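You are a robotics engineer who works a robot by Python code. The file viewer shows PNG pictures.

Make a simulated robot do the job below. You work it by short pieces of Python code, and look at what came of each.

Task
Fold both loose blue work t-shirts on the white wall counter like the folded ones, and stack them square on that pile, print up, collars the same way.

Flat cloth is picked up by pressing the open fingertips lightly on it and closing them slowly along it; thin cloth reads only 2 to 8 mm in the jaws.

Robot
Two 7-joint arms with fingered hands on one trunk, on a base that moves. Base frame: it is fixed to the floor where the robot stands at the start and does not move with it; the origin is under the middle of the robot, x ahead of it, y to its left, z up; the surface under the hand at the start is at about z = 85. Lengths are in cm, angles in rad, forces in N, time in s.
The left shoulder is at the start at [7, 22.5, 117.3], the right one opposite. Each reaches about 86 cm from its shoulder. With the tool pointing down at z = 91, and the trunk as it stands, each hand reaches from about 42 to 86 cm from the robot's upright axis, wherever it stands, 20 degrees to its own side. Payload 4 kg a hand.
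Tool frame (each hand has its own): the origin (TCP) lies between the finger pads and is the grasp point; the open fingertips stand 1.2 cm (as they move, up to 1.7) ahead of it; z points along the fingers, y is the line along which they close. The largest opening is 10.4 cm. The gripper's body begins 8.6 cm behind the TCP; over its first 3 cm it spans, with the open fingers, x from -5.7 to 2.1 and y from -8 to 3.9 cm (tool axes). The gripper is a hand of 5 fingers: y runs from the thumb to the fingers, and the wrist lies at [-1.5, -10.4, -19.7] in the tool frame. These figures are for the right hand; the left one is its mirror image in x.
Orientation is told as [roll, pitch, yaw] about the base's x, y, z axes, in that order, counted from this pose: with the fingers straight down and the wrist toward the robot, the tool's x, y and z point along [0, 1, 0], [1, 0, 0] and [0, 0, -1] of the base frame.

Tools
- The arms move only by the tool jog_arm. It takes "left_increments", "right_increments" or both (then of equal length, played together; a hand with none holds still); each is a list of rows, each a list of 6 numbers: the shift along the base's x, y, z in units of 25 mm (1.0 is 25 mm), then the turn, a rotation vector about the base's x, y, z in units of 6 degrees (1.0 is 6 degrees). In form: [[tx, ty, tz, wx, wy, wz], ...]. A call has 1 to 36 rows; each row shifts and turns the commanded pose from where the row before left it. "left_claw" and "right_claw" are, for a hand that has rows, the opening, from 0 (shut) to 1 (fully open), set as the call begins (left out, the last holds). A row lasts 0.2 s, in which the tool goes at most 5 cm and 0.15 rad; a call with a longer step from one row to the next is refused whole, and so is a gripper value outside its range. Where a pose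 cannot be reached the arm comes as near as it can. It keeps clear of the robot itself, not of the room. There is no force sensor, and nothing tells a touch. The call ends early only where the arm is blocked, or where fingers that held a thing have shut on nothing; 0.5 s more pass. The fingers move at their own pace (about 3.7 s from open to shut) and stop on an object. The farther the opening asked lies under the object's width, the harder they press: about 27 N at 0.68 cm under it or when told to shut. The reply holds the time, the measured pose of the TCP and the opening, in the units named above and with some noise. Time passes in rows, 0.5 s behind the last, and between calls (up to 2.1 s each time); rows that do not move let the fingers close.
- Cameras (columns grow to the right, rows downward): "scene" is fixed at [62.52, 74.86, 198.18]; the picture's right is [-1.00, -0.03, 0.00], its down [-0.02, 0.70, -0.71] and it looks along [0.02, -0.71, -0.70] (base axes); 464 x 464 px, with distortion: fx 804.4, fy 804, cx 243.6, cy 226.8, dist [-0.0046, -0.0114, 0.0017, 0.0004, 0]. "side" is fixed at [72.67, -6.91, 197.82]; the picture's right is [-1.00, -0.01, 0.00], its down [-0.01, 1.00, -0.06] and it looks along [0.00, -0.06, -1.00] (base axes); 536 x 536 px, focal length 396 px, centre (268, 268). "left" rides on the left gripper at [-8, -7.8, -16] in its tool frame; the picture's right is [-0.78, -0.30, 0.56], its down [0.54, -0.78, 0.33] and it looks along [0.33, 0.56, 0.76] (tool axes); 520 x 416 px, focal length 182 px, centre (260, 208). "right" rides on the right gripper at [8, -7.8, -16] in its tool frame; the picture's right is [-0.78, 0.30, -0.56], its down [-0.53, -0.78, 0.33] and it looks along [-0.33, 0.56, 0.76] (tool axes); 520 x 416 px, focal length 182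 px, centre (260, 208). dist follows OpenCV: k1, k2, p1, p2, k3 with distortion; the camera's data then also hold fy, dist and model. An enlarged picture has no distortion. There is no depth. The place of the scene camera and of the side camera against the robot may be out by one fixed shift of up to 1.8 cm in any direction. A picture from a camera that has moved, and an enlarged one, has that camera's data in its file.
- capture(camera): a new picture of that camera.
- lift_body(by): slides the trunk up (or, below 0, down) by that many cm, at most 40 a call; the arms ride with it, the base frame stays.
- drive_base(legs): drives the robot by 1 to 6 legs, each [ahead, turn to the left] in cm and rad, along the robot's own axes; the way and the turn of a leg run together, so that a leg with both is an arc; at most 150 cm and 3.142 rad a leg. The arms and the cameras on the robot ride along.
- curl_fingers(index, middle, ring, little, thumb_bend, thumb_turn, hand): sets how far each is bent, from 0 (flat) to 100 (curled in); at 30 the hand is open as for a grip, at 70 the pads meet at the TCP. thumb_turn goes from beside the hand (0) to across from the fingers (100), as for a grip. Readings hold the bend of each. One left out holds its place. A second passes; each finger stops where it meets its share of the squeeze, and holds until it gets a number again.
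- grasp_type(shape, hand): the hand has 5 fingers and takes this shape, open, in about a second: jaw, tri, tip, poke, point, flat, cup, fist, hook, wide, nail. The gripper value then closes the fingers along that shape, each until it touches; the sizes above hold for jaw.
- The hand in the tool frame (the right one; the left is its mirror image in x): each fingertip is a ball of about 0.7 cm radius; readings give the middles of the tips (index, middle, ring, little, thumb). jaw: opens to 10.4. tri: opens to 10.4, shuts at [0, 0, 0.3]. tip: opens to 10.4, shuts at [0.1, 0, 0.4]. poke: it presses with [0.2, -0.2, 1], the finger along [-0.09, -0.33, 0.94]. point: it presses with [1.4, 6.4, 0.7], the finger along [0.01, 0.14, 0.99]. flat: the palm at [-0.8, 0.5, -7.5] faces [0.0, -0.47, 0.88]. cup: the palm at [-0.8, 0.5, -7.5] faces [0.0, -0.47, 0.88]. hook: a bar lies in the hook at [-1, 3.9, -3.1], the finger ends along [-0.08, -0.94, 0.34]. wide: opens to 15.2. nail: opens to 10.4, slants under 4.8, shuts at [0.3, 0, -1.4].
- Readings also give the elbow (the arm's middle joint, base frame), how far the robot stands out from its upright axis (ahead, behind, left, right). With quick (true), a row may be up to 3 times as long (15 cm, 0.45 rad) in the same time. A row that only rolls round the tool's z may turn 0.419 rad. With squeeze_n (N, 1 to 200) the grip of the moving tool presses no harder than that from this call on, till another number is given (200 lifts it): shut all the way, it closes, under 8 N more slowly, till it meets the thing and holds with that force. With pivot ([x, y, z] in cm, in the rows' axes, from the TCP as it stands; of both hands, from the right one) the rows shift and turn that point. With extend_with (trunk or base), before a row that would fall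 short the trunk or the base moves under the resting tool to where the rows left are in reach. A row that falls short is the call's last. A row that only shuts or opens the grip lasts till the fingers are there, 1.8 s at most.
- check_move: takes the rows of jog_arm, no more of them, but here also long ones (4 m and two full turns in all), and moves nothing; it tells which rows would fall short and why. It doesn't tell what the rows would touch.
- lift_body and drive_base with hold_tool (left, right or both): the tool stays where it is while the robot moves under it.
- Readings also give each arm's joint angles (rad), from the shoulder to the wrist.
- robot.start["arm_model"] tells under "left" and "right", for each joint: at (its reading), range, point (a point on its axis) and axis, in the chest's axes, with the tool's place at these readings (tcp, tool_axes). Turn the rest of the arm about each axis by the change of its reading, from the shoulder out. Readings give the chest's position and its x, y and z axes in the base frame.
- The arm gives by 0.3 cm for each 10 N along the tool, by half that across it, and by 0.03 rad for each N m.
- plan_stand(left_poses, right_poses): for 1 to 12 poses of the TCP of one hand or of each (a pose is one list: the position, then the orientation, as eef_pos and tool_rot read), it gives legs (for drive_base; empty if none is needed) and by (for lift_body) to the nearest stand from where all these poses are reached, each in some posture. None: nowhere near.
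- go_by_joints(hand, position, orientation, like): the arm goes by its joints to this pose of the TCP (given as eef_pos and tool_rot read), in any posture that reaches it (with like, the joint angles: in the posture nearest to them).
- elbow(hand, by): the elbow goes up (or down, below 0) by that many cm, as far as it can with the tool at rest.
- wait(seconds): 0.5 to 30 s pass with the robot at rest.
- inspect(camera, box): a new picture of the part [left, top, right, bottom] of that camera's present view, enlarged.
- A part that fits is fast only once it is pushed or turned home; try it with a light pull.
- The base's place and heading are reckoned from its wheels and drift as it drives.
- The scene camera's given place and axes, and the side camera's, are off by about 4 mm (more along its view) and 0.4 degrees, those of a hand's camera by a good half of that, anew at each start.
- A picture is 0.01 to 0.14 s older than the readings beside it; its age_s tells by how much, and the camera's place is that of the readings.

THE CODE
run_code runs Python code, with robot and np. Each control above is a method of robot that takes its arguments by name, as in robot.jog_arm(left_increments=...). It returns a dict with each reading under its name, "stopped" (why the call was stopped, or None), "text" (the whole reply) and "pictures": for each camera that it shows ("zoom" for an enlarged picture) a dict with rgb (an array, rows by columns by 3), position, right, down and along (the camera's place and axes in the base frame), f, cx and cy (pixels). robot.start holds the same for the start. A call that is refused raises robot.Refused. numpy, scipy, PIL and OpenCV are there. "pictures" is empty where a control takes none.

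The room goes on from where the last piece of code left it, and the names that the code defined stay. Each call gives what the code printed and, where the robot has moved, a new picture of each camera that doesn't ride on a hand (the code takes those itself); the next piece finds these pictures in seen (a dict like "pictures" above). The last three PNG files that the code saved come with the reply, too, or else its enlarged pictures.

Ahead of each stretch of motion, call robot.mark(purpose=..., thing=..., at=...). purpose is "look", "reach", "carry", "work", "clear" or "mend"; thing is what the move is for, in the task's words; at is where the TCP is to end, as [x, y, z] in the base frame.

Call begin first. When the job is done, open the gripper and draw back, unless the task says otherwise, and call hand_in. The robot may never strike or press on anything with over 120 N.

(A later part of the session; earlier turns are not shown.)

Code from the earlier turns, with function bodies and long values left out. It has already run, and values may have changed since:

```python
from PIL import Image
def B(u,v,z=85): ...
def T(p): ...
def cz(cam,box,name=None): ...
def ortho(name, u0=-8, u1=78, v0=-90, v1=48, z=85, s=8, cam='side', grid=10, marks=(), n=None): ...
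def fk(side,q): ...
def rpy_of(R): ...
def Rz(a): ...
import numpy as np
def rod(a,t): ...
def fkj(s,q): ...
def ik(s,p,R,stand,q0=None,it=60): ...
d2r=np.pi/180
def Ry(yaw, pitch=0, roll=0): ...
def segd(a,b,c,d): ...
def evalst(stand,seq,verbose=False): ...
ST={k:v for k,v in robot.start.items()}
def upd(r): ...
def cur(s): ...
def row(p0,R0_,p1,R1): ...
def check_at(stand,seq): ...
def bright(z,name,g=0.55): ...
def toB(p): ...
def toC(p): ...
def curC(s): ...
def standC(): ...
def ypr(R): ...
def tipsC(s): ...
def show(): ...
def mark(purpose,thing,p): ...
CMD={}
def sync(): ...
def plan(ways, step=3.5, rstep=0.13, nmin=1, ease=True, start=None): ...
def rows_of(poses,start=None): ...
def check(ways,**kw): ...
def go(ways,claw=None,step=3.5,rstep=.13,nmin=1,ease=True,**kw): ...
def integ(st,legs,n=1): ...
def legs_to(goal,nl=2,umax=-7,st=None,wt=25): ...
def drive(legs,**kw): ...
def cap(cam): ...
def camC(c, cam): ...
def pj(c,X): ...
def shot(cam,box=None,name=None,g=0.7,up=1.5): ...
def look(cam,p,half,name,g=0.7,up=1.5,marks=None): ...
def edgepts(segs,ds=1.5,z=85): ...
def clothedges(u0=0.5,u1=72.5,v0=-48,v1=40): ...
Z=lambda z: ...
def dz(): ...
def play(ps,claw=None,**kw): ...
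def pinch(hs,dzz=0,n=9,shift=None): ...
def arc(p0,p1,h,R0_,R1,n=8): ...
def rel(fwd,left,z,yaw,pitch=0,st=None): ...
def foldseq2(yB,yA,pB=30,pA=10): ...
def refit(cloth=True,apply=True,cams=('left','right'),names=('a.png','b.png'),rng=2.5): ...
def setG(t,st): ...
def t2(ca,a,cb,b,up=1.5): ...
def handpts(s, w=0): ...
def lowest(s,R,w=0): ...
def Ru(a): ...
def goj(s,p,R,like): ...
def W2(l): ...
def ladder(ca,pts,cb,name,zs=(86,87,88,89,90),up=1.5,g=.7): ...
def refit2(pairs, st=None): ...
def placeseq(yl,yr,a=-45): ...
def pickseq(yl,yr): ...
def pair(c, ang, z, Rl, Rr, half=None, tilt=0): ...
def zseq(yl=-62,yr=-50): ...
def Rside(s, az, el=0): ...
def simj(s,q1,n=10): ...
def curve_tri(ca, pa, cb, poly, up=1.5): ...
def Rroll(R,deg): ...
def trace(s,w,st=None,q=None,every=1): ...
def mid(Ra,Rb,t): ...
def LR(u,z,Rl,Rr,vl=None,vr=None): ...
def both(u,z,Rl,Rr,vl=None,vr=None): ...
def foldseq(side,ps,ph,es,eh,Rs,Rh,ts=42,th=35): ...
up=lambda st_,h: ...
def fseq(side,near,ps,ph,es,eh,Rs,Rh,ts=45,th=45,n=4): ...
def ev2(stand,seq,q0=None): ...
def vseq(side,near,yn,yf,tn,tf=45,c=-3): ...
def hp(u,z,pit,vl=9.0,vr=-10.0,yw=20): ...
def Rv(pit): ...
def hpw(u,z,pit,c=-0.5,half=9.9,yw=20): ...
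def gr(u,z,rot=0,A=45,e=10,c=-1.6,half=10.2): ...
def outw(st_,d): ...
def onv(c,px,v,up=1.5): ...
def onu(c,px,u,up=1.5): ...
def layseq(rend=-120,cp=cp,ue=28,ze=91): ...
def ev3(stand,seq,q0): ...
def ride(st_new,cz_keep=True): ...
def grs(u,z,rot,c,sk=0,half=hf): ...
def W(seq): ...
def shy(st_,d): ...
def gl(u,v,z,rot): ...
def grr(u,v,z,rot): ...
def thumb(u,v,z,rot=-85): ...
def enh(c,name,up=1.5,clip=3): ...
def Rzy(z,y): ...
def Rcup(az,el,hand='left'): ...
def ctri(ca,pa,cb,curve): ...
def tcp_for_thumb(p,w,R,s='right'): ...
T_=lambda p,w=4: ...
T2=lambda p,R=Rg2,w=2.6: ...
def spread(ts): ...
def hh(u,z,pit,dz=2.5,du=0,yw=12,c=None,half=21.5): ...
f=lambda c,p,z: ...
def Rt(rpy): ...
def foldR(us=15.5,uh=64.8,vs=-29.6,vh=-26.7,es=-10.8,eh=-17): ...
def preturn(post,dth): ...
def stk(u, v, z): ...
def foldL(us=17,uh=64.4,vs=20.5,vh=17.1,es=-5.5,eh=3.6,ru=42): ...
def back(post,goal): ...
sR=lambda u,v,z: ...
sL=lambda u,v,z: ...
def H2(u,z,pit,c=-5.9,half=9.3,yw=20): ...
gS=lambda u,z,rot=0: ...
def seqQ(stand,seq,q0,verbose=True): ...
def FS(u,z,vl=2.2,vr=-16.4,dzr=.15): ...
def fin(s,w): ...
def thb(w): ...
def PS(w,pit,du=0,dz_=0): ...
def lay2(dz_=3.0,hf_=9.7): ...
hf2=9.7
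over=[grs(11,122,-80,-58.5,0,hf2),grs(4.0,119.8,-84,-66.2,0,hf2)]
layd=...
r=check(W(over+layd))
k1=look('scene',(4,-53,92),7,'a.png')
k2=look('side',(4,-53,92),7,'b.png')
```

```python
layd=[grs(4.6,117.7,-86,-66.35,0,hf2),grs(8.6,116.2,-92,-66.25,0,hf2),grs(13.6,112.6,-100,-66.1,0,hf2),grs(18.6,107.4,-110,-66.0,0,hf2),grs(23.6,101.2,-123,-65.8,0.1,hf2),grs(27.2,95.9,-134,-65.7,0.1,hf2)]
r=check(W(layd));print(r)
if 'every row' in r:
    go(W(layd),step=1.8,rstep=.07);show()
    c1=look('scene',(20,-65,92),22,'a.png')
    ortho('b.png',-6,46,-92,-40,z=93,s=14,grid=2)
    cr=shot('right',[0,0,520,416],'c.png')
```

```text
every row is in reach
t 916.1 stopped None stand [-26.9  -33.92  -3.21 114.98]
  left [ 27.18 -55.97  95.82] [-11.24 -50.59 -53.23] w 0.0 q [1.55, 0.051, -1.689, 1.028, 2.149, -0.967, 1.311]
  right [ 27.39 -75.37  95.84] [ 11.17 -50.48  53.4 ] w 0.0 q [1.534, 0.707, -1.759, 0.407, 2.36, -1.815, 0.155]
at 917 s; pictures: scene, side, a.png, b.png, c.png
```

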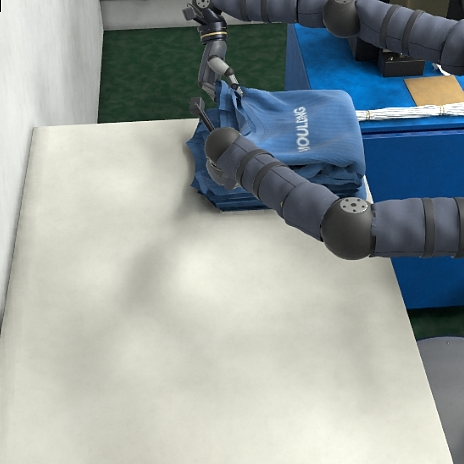

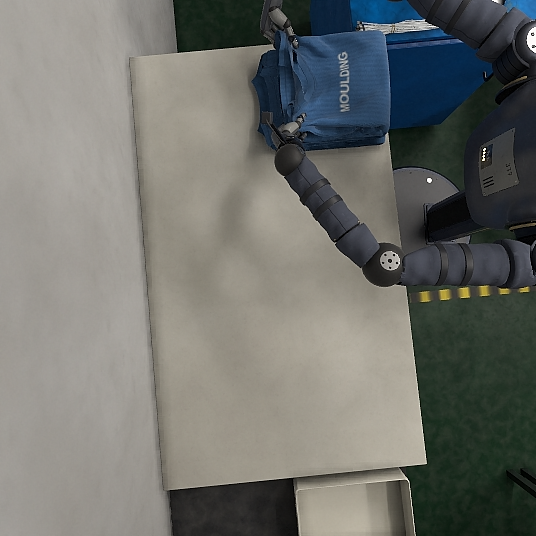

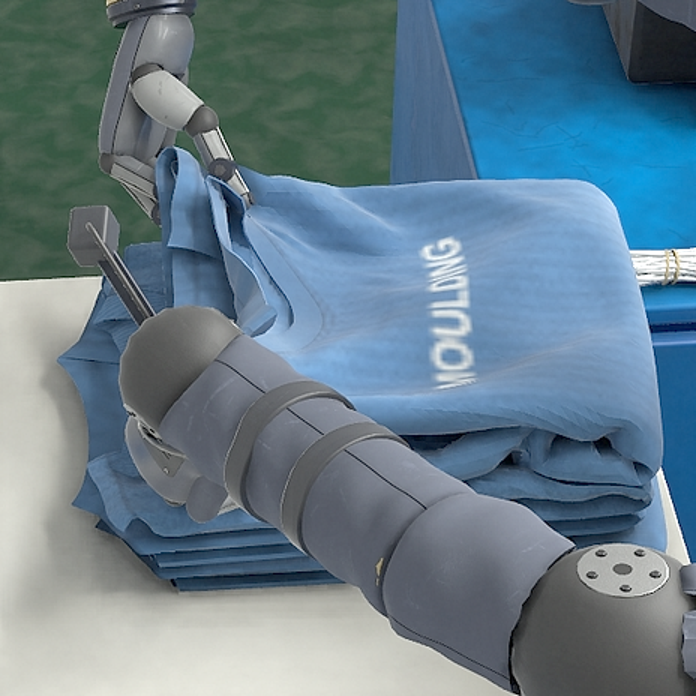

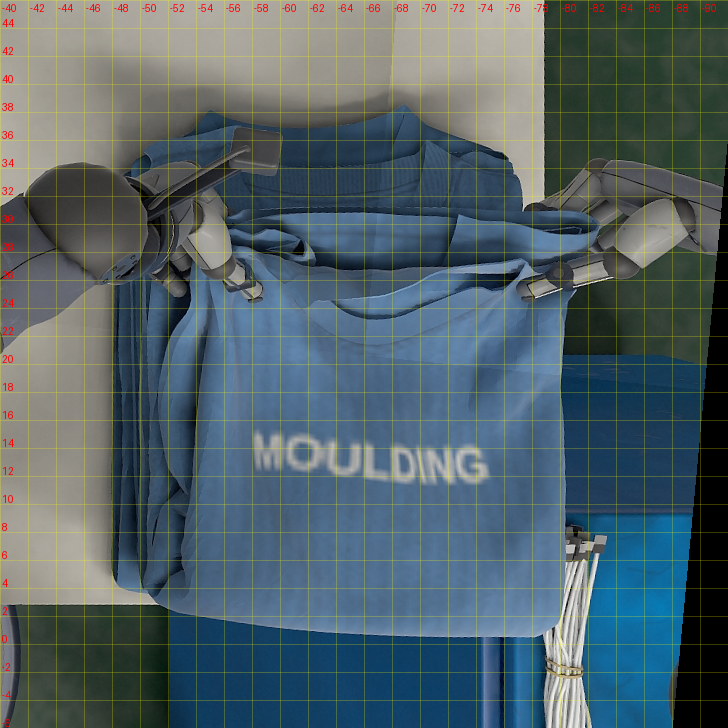

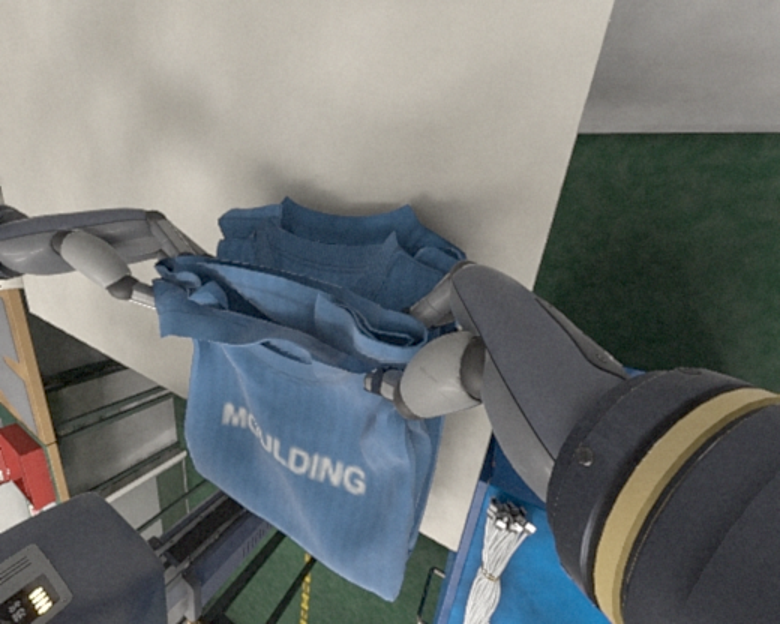

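```python
for rot in(-132,-128,-124):
    sq=[grs(29.7,95.6,rot,-65.1,.75,hf2)]
    r=check(W(sq));print(rot,r[:200])
    if 'every row' in r:break
if 'every row' in r:
    go(W(sq),step=.8,rstep=.07);show()
    c1=look('scene',(20,-65,92),22,'a.png')
    ortho('b.png',-6,46,-92,-40,z=93,s=14,grid=2)
    cl=shot('left',[0,0,520,416],'c.png')
```

```text
-132 right hand would fall short: row 1 (row 1: the arm is stretched; short by 2.1 cm and 0.017 rad; no clear posture reaches the last pose from here; it does with the base 10.0 cm ahead and 0.0 to the lef
-128 right hand would fall short: row 1 (row 1: the arm is stretched; short by 0.9 cm and 0.017 rad; no clear posture reaches the last pose from here; it does with the base 10.0 cm ahead and 0.0 to the lef
-124 every row is in reach
t 921.8 stopped None stand [-26.9  -33.93  -3.21 114.96]
  left [ 28.95 -55.4   95.45] [ -9.34 -40.74 -50.42] w 0.0 q [1.592, 0.082, -1.751, 1.1, 2.061, -0.836, 1.304]
  right [ 30.55 -74.79  95.5 ] [  9.28 -41.02  50.42] w 0.0 q [1.527, 0.677, -1.71, 0.374, 2.354, -1.705, 0.061]
at 923 s; pictures: scene, side, a.png, b.png, c.png
```

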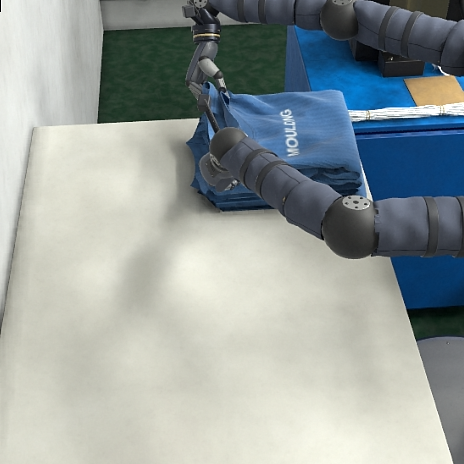

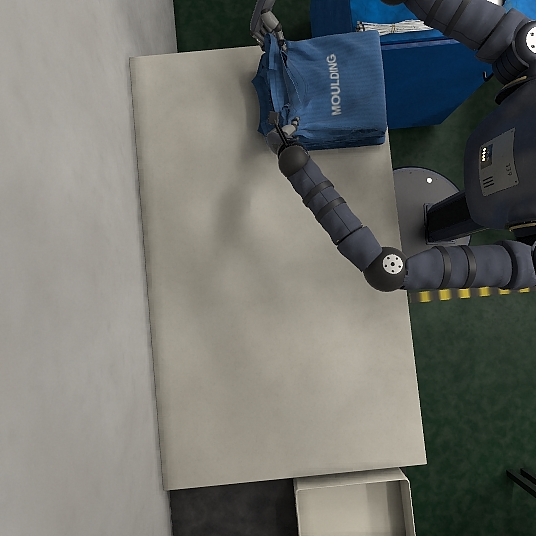

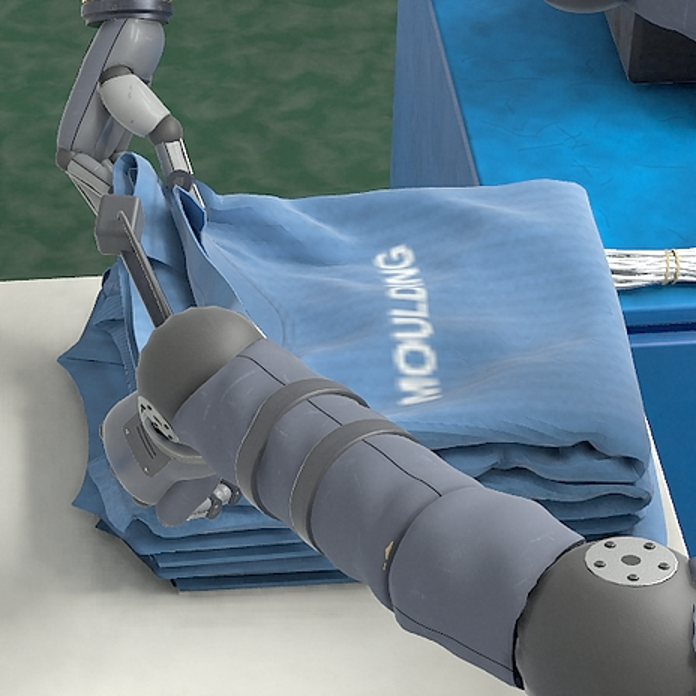

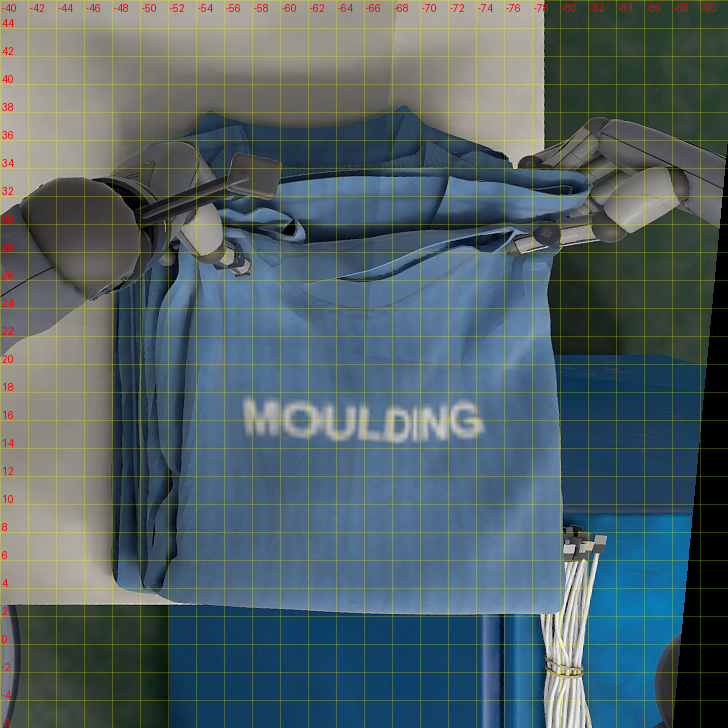

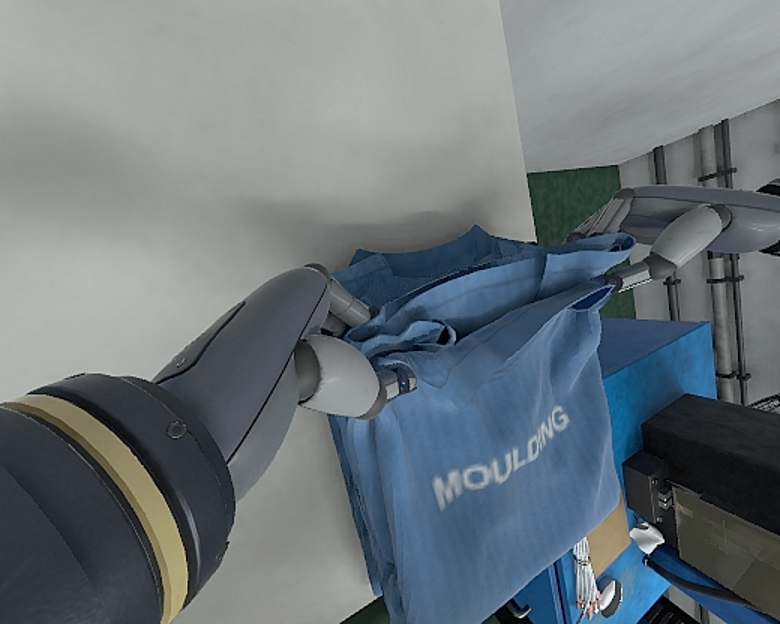

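```python
now={s:CMD[s] for s in('left','right')}
o1=shy(now,-1.5)
r=check(W([o1]));print(r)
if 'every row' in r:
    mark('clear','t-shirt 2 on the pile',(38,-65,97))
    go(W([o1]),claw={'left':4.5,'right':4.5},nmin=7);show()
    cl=look('left',(28,-60,97),11,'a.png',marks=tipsC('left'))
    cr=look('right',(29,-70,97),11,'b.png',marks=tipsC('right'))
    c2=look('side',(28,-65,96),17,'c.png',marks=list(tipsC('left'))+list(tipsC('right')))
    print(np.round(tipsC('left'),1),np.round(tipsC('right'),1))
```

```text
every row is in reach
t 927.1 stopped None stand [-26.9  -33.93  -3.21 114.96]
  left [ 27.86 -55.21  96.44] [ -9.23 -40.68 -50.42] w 4.52 q [1.62, 0.108, -1.756, 1.171, 2.047, -0.824, 1.358]
  right [ 29.39 -75.01  96.49] [  9.16 -41.02  50.42] w 4.48 q [1.557, 0.775, -1.705, 0.545, 2.342, -1.665, 0.127]
[[ 30.1 -56.3  94.6]
 [ 29.5 -55.1  93.6]
 [ 29.  -53.7  92.9]
 [ 29.2 -51.7  92.4]
 [ 25.4 -55.   98.3]] [[ 31.6 -73.9  94.7]
 [ 31.  -75.2  93.7]
 [ 30.5 -76.6  93. ]
 [ 30.8 -78.4  92.6]
 [ 27.  -75.2  98.4]]
at 929 s; pictures: scene, side, a.png, b.png, c.png
```

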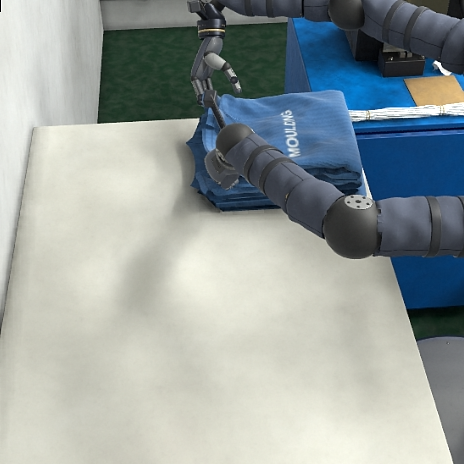

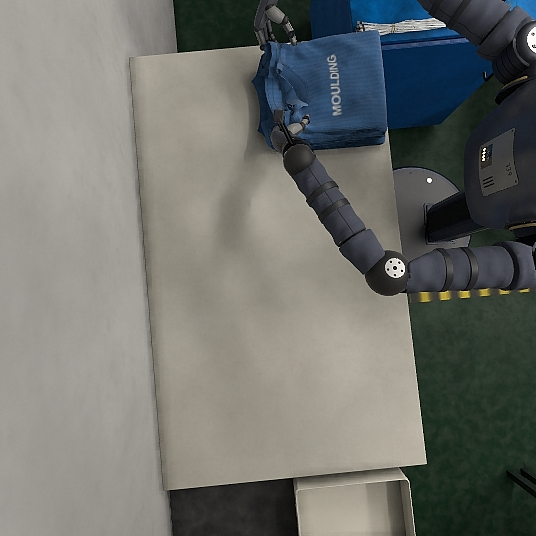

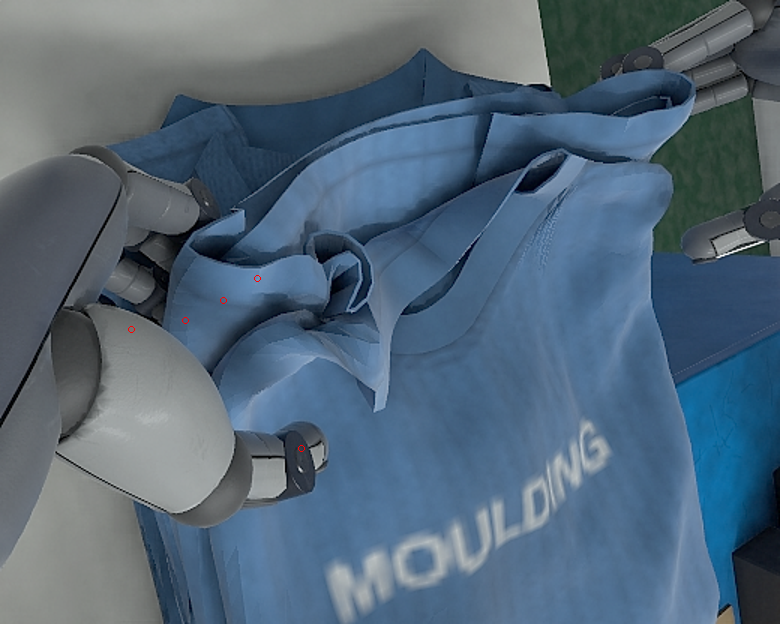

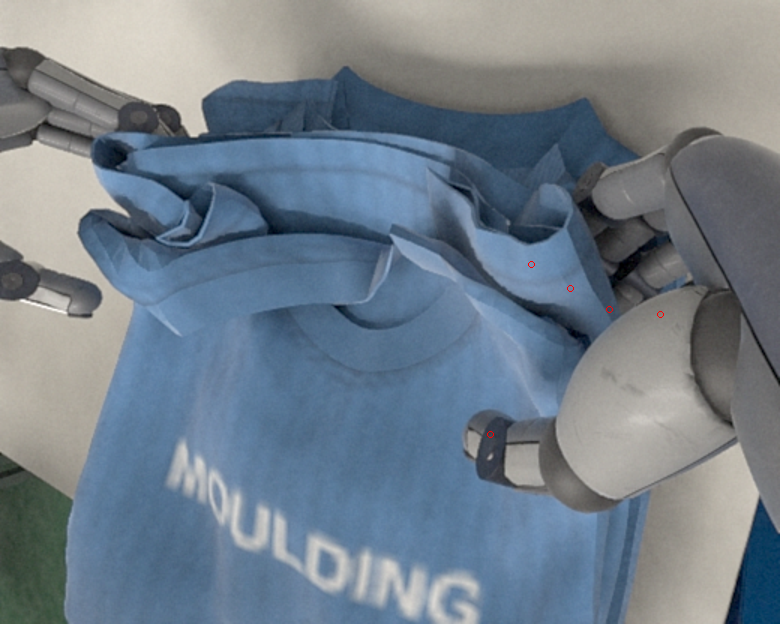

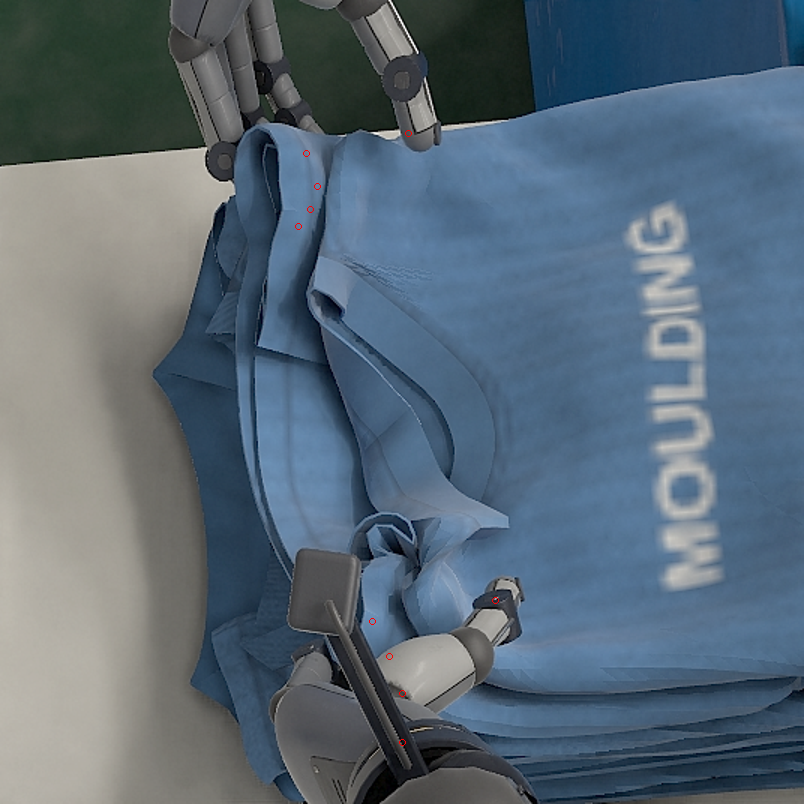

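```python
print('neckL',t2(cl,(378,411),c2,(508,522)),t2(cr,(180,335),c2,(508,522)),t2(cl,(378,411),cr,(180,335)))
print('neck seam L',t2(cl,(330,350),cr,(135,303)),t2(cl,(370,390),cr,(165,318)))
print('shoulderL',t2(cl,(220,380),cr,(82,222)),t2(cl,(290,315),cr,(110,212)))
print('neckR',t2(cl,(565,152),c2,(318,258)),t2(cr,(392,228),c2,(318,258)),t2(cl,(565,152),cr,(392,228)))
print('shoulderR',t2(cl,(670,185),c2,(355,132)),t2(cl,(670,185),cr,(585,345)))
print('hem L',t2(cl,(190,245),cr,(97,137)),'hem R',t2(cl,(690,85),c2,(255,125)),t2(cl,(690,85),cr,(565,215)))
print('front collar',t2(cl,(430,352),cr,(370,371)),t2(cr,(370,371),c2,(495,430)),t2(cl,(430,352),c2,(495,430)))
print('M',t2(cl,(328,572),cr,(181,440)),t2(cr,(181,440),c2,(665,590)),'G',t2(cl,(590,424),c2,(655,213)))
print('flapR',t2(cl,(491,115),cr,(429,170)),t2(cl,(491,115),c2,(258,346)))
```

```text
neckL (array([ 24.1, -59.5,  95.6]), np.float64(0.08)) (array([ 24.4, -59.1,  96.5]), np.float64(0.35)) (array([ 24.5, -59. ,  96.4]), np.float64(0.03))
neck seam L (array([ 26.6, -57.5,  97.2]), np.float64(1.86)) (array([ 25.4, -58.7,  96.9]), np.float64(0.29))
shoulderL (array([ 28.1, -53.2,  97.5]), np.float64(0.29)) (array([ 29.3, -55.8,  97.9]), np.float64(0.02))
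neckR (array([ 31.3, -72.5,  94.6]), np.float64(0.86)) (array([ 31.7, -70.2,  98.2]), np.float64(0.96)) (array([ 32. , -69.4,  97.1]), np.float64(0.08))
shoulderR (array([ 29.1, -76.9,  96.1]), np.float64(0.24)) (array([ 29.5, -76.8,  96.1]), np.float64(0.66))
hem L (array([ 32.2, -53.4,  97.3]), np.float64(0.01)) hem R (array([ 33.4, -76.6,  97.7]), np.float64(0.3)) (array([ 33.8, -75.9,  98.1]), np.float64(0.39))
front collar (array([ 23.7, -65.5,  91.3]), np.float64(0.14)) (array([ 23.7, -65.7,  91.5]), np.float64(0.22)) (array([ 23.5, -65.9,  90.9]), np.float64(0.27))
M (array([ 17.6, -56.8,  93.8]), np.float64(0.11)) (array([ 17.5, -56.8,  93.8]), np.float64(0.21)) G (array([ 15.6, -75.6,  90.7]), np.float64(0.55))
flapR (array([ 34.1, -68.7,  94.3]), np.float64(0.08)) (array([ 34. , -69.1,  93.9]), np.float64(0.33))
at 929 s; pictures: none, as the robot has not moved
```

```python
def TP(s,u,v,z,rot,yaw=0):
    R=Rz(yaw*d2r)@Rv(rot)@Ry(-45 if s=='left' else 45,80);return (np.array([u,v,z])-R@np.array(ST[s+'_fingertips'][4]),R)
wl=[TP('left',23.6,-56.6,96.6,-110,12),TP('left',23.7,-58.0,95.3,-98,22),TP('left',28,-58.0,95.3,-88,18),TP('left',33,-57.8,95.1,-82,10),TP('left',37.5,-57.6,94.8,-80,5),TP('left',40.5,-56.5,96,-80,0),TP('left',40,-52,103,-76,0)]
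wr=[TP('right',26.3,-75.2,97.2,-114),TP('right',26.8,-75.2,95.9,-103),TP('right',29.5,-75.0,95.2,-92),TP('right',33,-74.5,94.5,-84),TP('right',37,-74,94.2,-80),TP('right',39.5,-74,95.5,-78),TP('right',37,-75,103,-74)]
for s,w_ in(('left',wl),('right',wr)):
    for p,R in w_:
        X=p+np.array(ST[s+'_fingertips'])@R.T;P_=handpts(s,4.5);Y=p+P_[:,:3]@R.T;Y[:,2]-=P_[:,3]
        print(s,np.round(X[[0,3,4]],1).tolist(),'knuckle',np.round(Y[5],1))
ww={'left':wl,'right':wr};print(check(ww,step=1.5,rstep=.09))
```

```text
left [[29.3, -56.7, 94.1], [27.9, -52.3, 91.8], [23.6, -56.6, 96.6]] knuckle [ 29.9 -49.1  92.2]
left [[29.7, -56.9, 94.0], [28.1, -52.7, 91.7], [23.7, -58.0, 95.3]] knuckle [ 29.1 -49.3  92.6]
left [[34.1, -57.3, 95.1], [33.2, -52.8, 92.8], [28.0, -58.0, 95.3]] knuckle [ 34.2 -49.7  94.1]
left [[39.2, -58.0, 95.5], [39.1, -53.4, 93.3], [33.0, -57.8, 95.1]] knuckle [ 40.3 -50.4  94.8]
left [[43.6, -58.3, 95.4], [44.0, -53.7, 93.2], [37.5, -57.6, 94.8]] knuckle [ 45.3 -50.9  94.8]
left [[46.5, -57.7, 96.6], [47.4, -53.2, 94.4], [40.5, -56.5, 96.0]] knuckle [ 48.9 -50.5  96. ]
left [[46.0, -53.2, 104.1], [47.0, -48.7, 101.9], [40.0, -52.0, 103.0]] knuckle [ 48.3 -46.  103.6]
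right [[31.6, -73.9, 94.4], [31.1, -78.5, 92.1], [26.3, -75.2, 97.2]] knuckle [ 33.8 -81.2  92.3]
right [[32.5, -73.9, 94.2], [32.5, -78.5, 91.8], [26.8, -75.2, 95.9]] knuckle [ 34.9 -81.2  92.5]
right [[35.4, -73.7, 94.6], [35.9, -78.3, 92.3], [29.5, -75.0, 95.2]] knuckle [ 37.9 -81.   93.4]
right [[38.9, -73.2, 94.7], [39.7, -77.8, 92.5], [33.0, -74.5, 94.5]] knuckle [ 41.4 -80.5  93.9]
right [[42.9, -72.7, 94.8], [43.8, -77.3, 92.7], [37.0, -74.0, 94.2]] knuckle [ 45.4 -80.   94.1]
right [[45.4, -72.7, 96.4], [46.4, -77.3, 94.2], [39.5, -74.0, 95.5]] knuckle [ 47.8 -80.   95.7]
right [[42.8, -73.7, 104.3], [43.9, -78.3, 102.2], [37.0, -75.0, 103.0]] knuckle [ 45.2 -81.  103.8]
every row is in reach
at 930 s; pictures: scene, side
```

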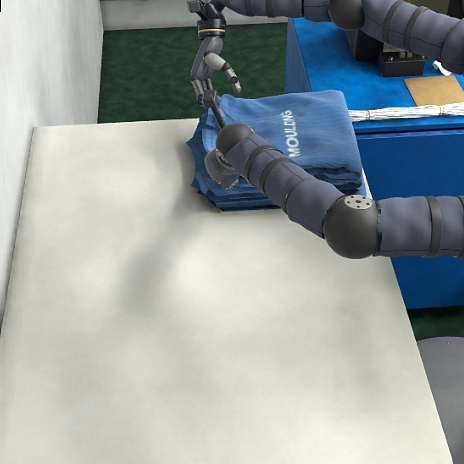

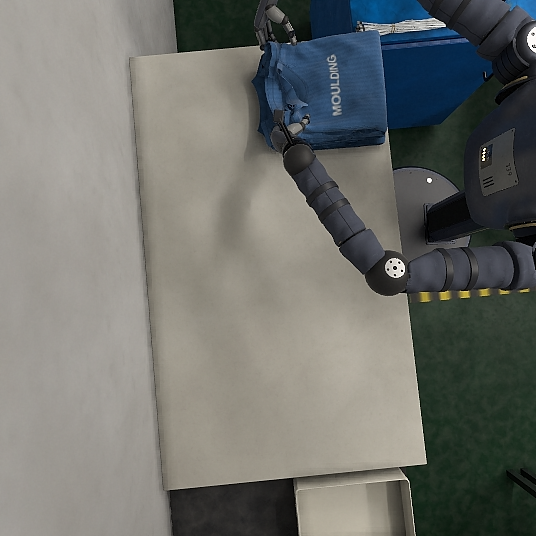

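```python
wl=[TP('left',24.2,-56.2,96.5,-105,10),TP('left',24.1,-57.9,95.2,-92,21),TP('left',28,-58.0,95.3,-85,18),TP('left',33,-57.8,95.2,-80,10),TP('left',37.5,-57.6,94.9,-79,5),TP('left',40.5,-56.5,96,-79,0),TP('left',40,-51,103,-76,0)]
wr=[TP('right',26.5,-75.2,97.3,-111),TP('right',26.9,-75.2,96.0,-99),TP('right',29.5,-75.0,95.2,-89),TP('right',33,-74.5,94.5,-82),TP('right',37,-74,94.2,-79),TP('right',39.5,-74,95.5,-78),TP('right',37,-76,103,-74)]
ww={'left':wl,'right':wr};r=check(ww,step=1.5,rstep=.09);print(r)
if 'every row' in r:
    mark('work','t-shirt 2: lay the collar over on the pile',wl[4][0])
    go(ww,step=1.5,rstep=.09);show()
    c1=look('scene',(22,-65,91),21,'a.png')
    ortho('b.png',-6,46,-92,-40,z=92.5,s=14,grid=2)
    cr=shot('right',[0,0,520,416],'c.png')
```

```text
every row is in reach
t 935.5 stopped None stand [-26.9  -33.93  -3.21 114.93]
  left [ 43.06 -51.2  103.45] [ -6.94   6.7  -43.89] w 4.5 q [1.684, 0.171, -1.765, 1.119, 1.401, -0.447, 1.321]
  right [ 40.06 -75.88 103.55] [ 6.87  8.82 43.37] w 4.48 q [1.497, 0.88, -1.374, 0.707, 2.412, -1.138, -0.356]
at 936 s; pictures: scene, side, a.png, b.png, c.png
```

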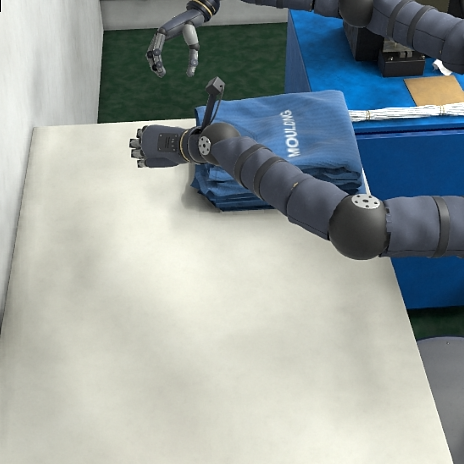

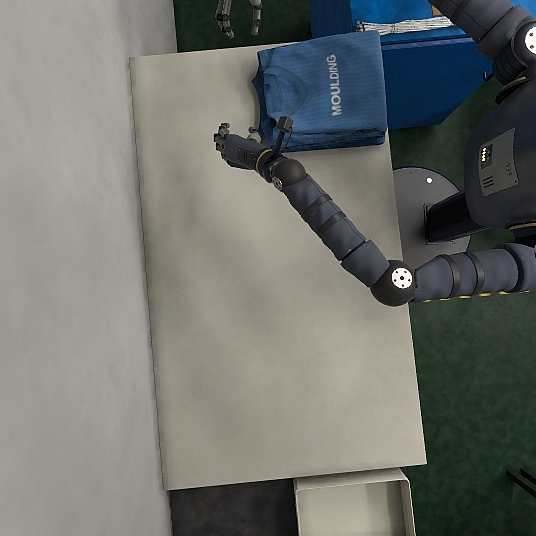

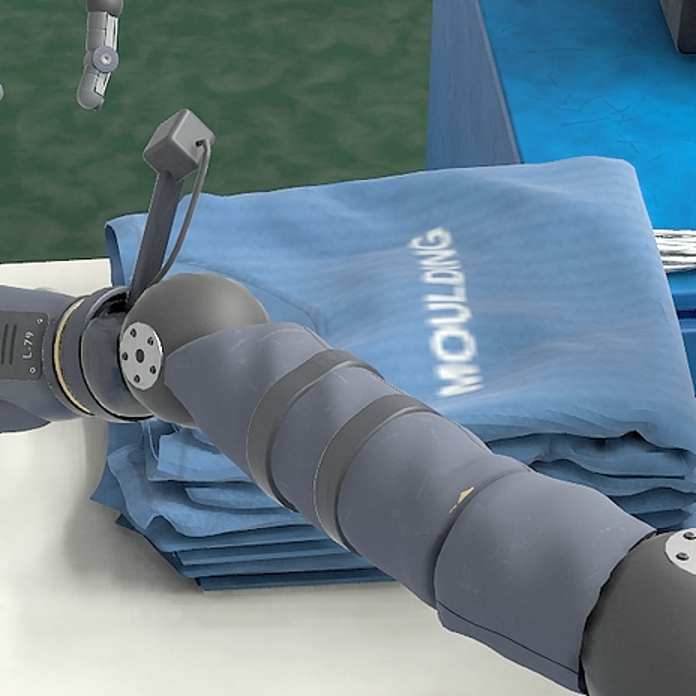

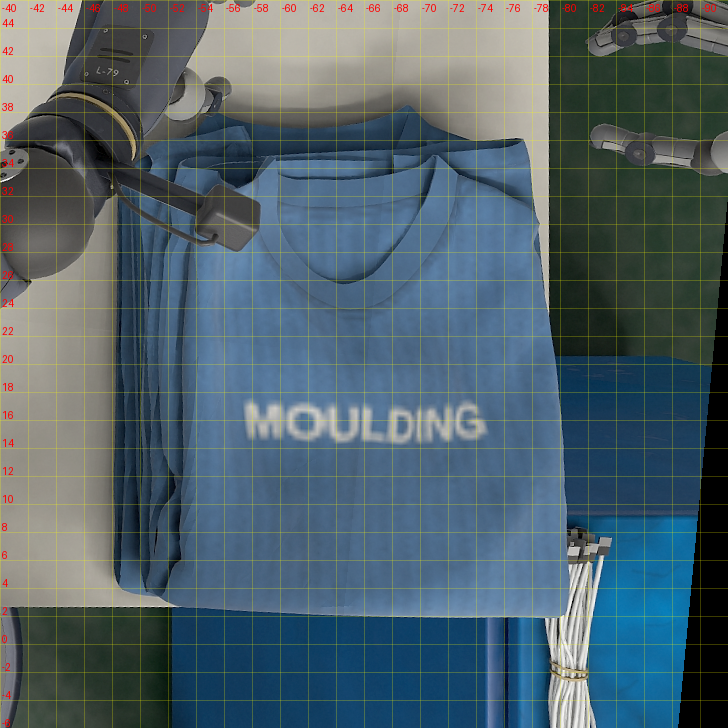

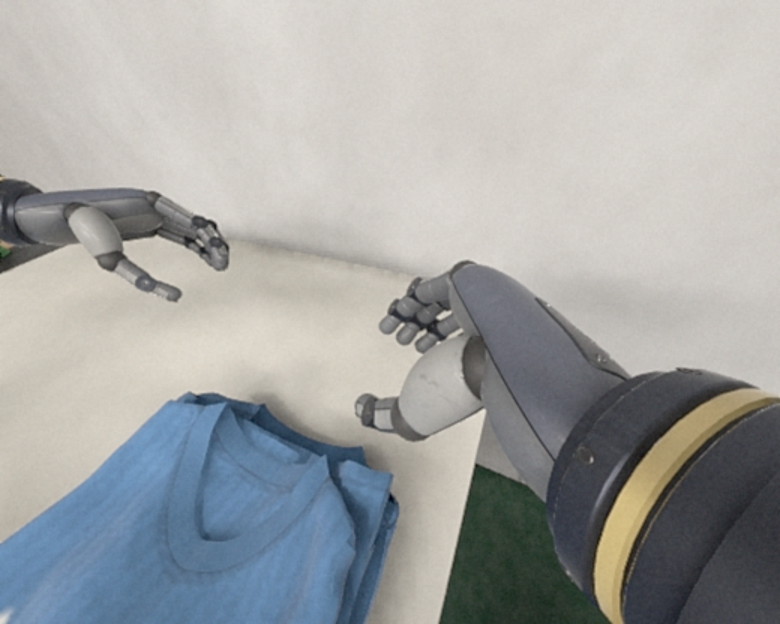

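```python
cl=look('left',(28,-62,93),16,'a.png')
cr=look('right',(28,-64,93),14,'b.png')
c2=look('side',(20,-65,92),20,'c.png')
```

```text
at 936 s; pictures: a.png, b.png, c.png
```

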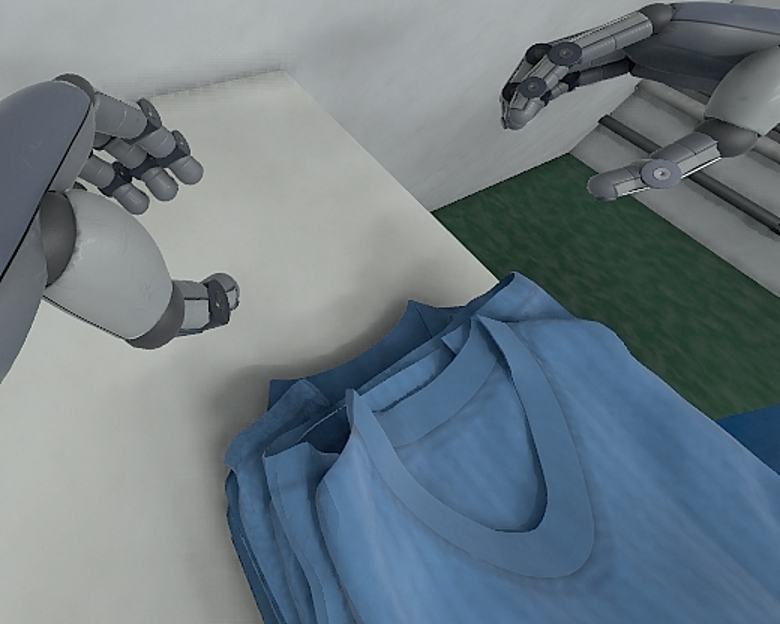

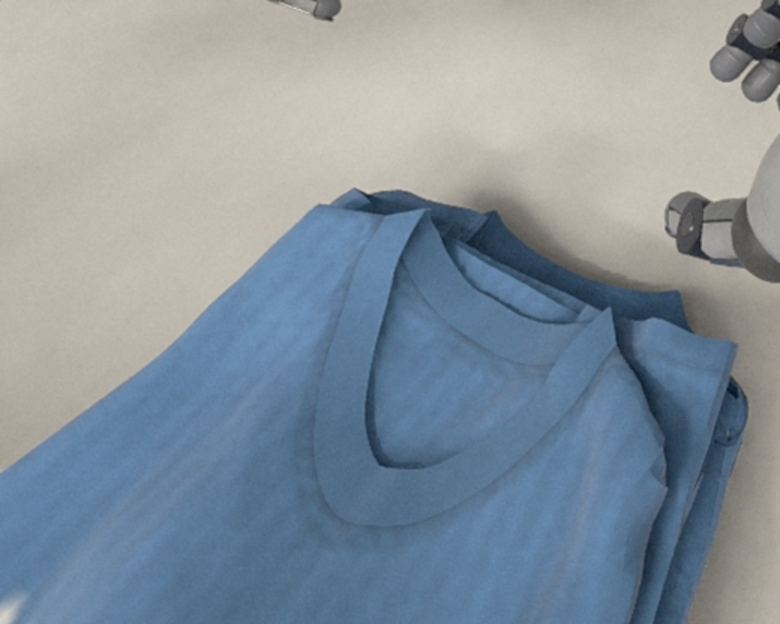

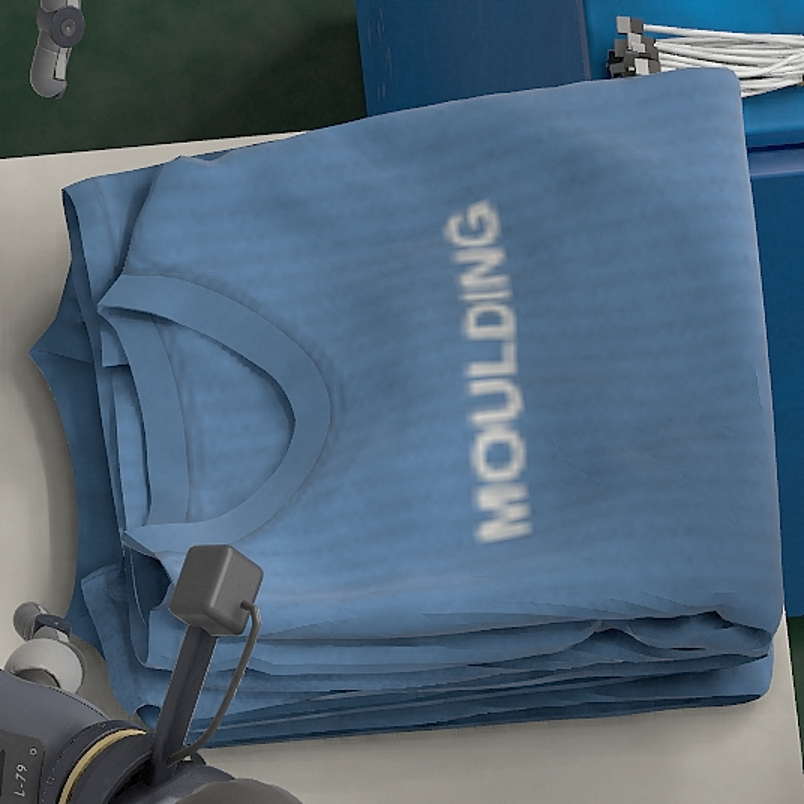

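```python
print('neckL',t2(cl,(350,389),cr,(428,209)),t2(cr,(428,209),c2,(121,531)),t2(cl,(350,389),c2,(121,531)))
print('neckR',t2(cl,(474,315),cr,(611,307)),t2(cr,(611,307),c2,(97,309)))
print('hemR',t2(cl,(515,271),cr,(738,343)),t2(cl,(515,271),c2,(63,189)))
print('hemL',t2(cl,(264,457),cr,(355,189)),t2(cl,(264,457),c2,(146,668)))
print('shL',t2(cl,(317,492),cr,(320,205)),'shR',t2(cl,(598,321),cr,(667,490)),t2(cl,(598,321),c2,(182,157)))
print('pile necks',t2(cl,(410,300),cr,(679,291)),t2(cl,(272,380),cr,(495,210)))
print('front collar',t2(cl,(515,532),cr,(390,468)),t2(cl,(515,532),c2,(295,425)))
c1=look('scene',(8,-62,91),16,'a.png')
```

```text
neckL (array([ 35.2, -58.7,  93.7]), np.float64(0.07)) (array([ 35. , -59. ,  94.1]), np.float64(0.22)) (array([ 35. , -58.7,  94.2]), np.float64(0.5))
neckR (array([ 35.3, -70.9,  92.6]), np.float64(0.06)) (array([ 35.1, -71. ,  92.7]), np.float64(0.31))
hemR (array([ 36.4, -77.4,  92.4]), np.float64(0.03)) (array([ 36.2, -77.2,  92.7]), np.float64(0.39))
hemL (array([ 34.5, -52.6,  93. ]), np.float64(0.18)) (array([ 34.4, -52.1,  94.2]), np.float64(0.33))
shL (array([ 32.5, -53.6,  94.8]), np.float64(0.28)) shR (array([ 31. , -77.3,  94.2]), np.float64(0.97)) (array([ 30.8, -77.3,  94.3]), np.float64(1.34))
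pile necks (array([ 38.7, -71.9,  87.1]), np.float64(0.05)) (array([ 38.3, -57.3,  87.2]), np.float64(0.07))
front collar (array([ 25.9, -64.5,  90.2]), np.float64(0.17)) (array([ 24.8, -67.6,  85.7]), np.float64(0.14))
at 936 s; pictures: a.png
```

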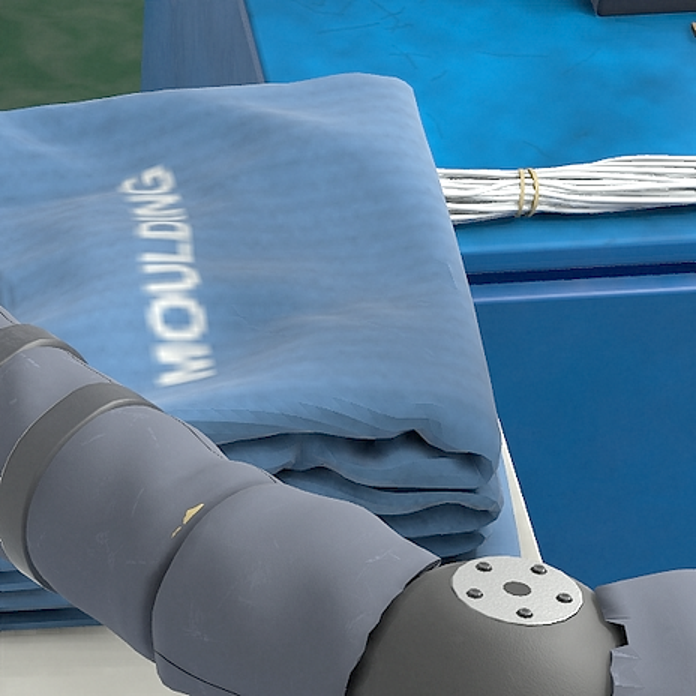

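```python
wl=[((38,-38,110),mid(CMD['left'][1],Ry(-25,20),.4)),((24,-14,108),Ry(-25,20))]
wr=[((35,-64,112),mid(CMD['right'][1],Ry(25,20),.4)),((21,-38,110),Ry(25,20))]
ww={'left':wl,'right':wr};r=check(ww);print(r)
trace('right',ww,every=3)
if 'every row' in r:
    mark('clear','stacked t-shirts',wr[-1][0])
    go(ww,claw={'left':10.4,'right':10.4},step=3.5);show()
    robot.wait(seconds=1.0)
    c1=look('scene',(20,-65,90),22,'a.png')
    ortho('b.png',-6,46,-92,-40,z=92,s=14,grid=5)
    cr=look('right',(20,-65,90),22,'c.png')
```

```text
every row is in reach
[ 39.6 -74.8 104.8] 0.0 [ 1.52  0.91 -1.38  0.79  2.39 -1.11 -0.32] elb [ -0.9 -82.9 114.2] wr [ 29.1 -90.6 116.6]
[ 36.7 -67.8 110.9] 0.0 [ 1.7   1.05 -1.48  1.28  2.15 -0.92 -0.03] elb [ -4.7 -85.4 117.4] wr [ 25.4 -81.9 124. ]
[ 32.7 -59.3 112. ] 0.0 [ 1.84  1.08 -1.59  1.68  1.8  -0.78  0.34] elb [ -6.2 -85.9 119.5] wr [ 20.5 -71.6 126.1]
[ 28.2 -50.6 111.7] 0.0 [ 1.95  1.01 -1.66  1.99  1.4  -0.8   0.79] elb [ -4.8 -84.7 121.9] wr [ 15.1 -61.3 126.4]
[ 23.4 -42.1 110.8] 0.0 [ 2.    0.81 -1.67  2.19  1.09 -0.98  1.18] elb [ -0.5 -80.6 124.8] wr [  9.5 -51.2 125.7]
t 939.0 stopped None stand [-26.9  -33.93  -3.21 114.99]
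  left [ 23.95 -13.97 107.87] [-25.04  20.    -0.11] w 9.78 q [2.18, 1.354, -1.934, 2.297, 1.196, -0.846, 0.77]
  right [ 21.05 -38.   109.95] [24.98 20.28 -0.11] w 9.9 q [1.984, 0.658, -1.639, 2.246, 0.983, -1.124, 1.333]
at 941 s; pictures: scene, side, a.png, b.png, c.png
```

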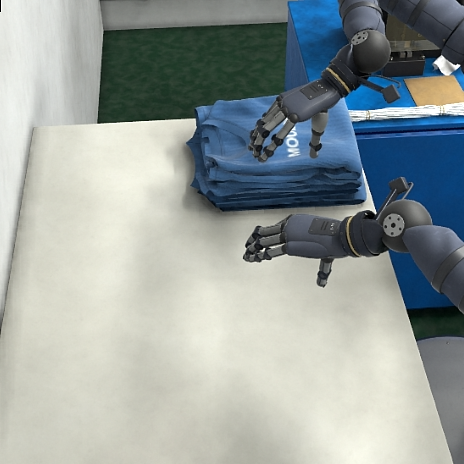

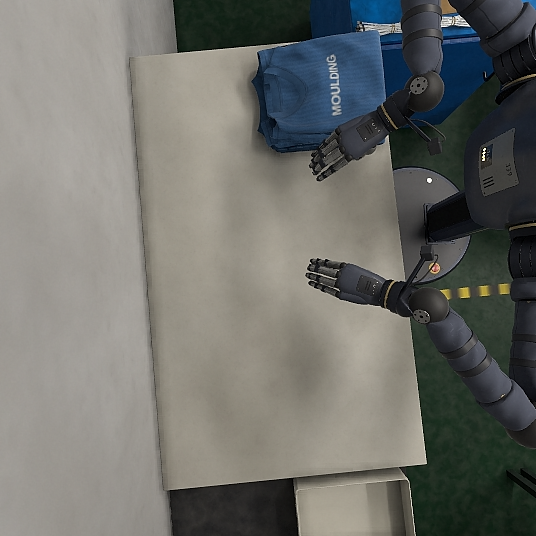

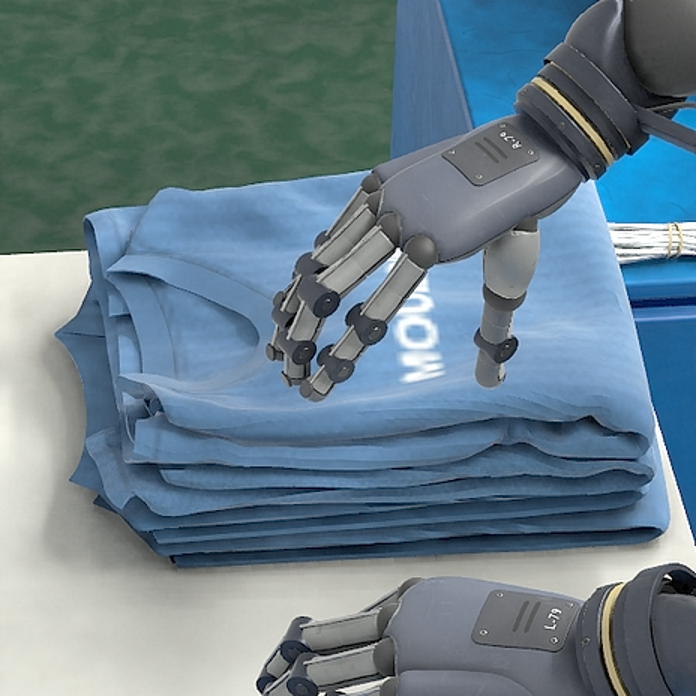

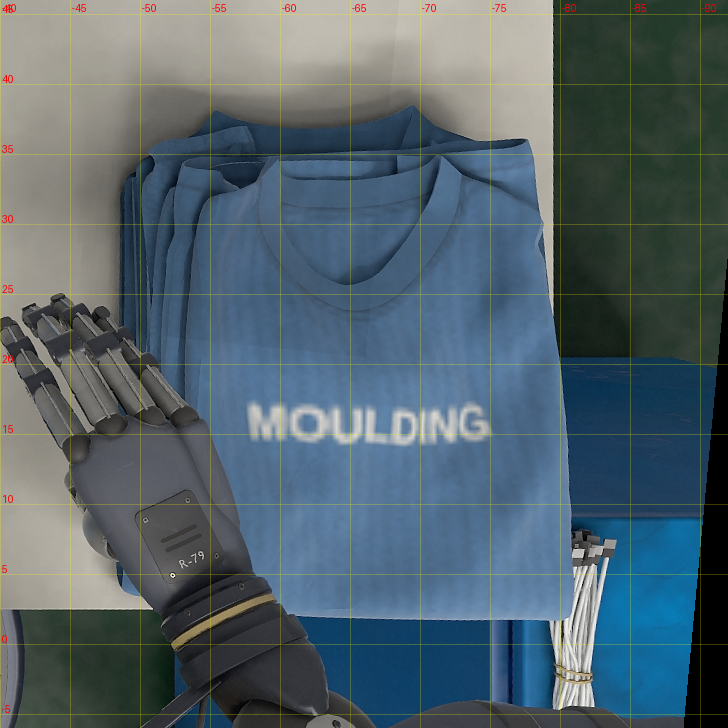

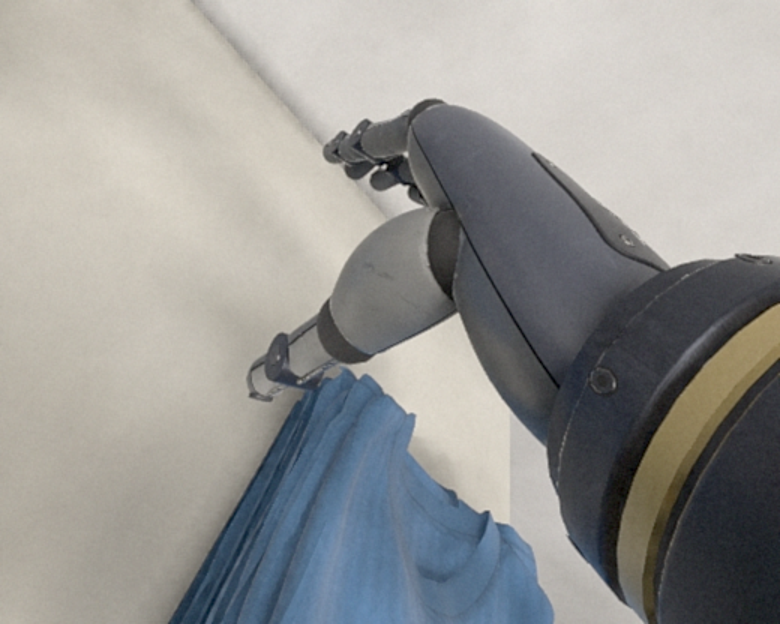

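```python
for cam,nm in(('side','a.png'),('scene','b.png')):
    a=robot.start['pictures'][cam]['rgb'];b=cap(cam)['rgb']
    im=Image.fromarray(np.hstack([a,b]));im.resize((int(im.width*1.4),int(im.height*1.4)),Image.BICUBIC).save(nm)
cl=look('left',(20,-62,90),22,'c.png')
```

```text
at 944 s; pictures: a.png, b.png, c.png
```

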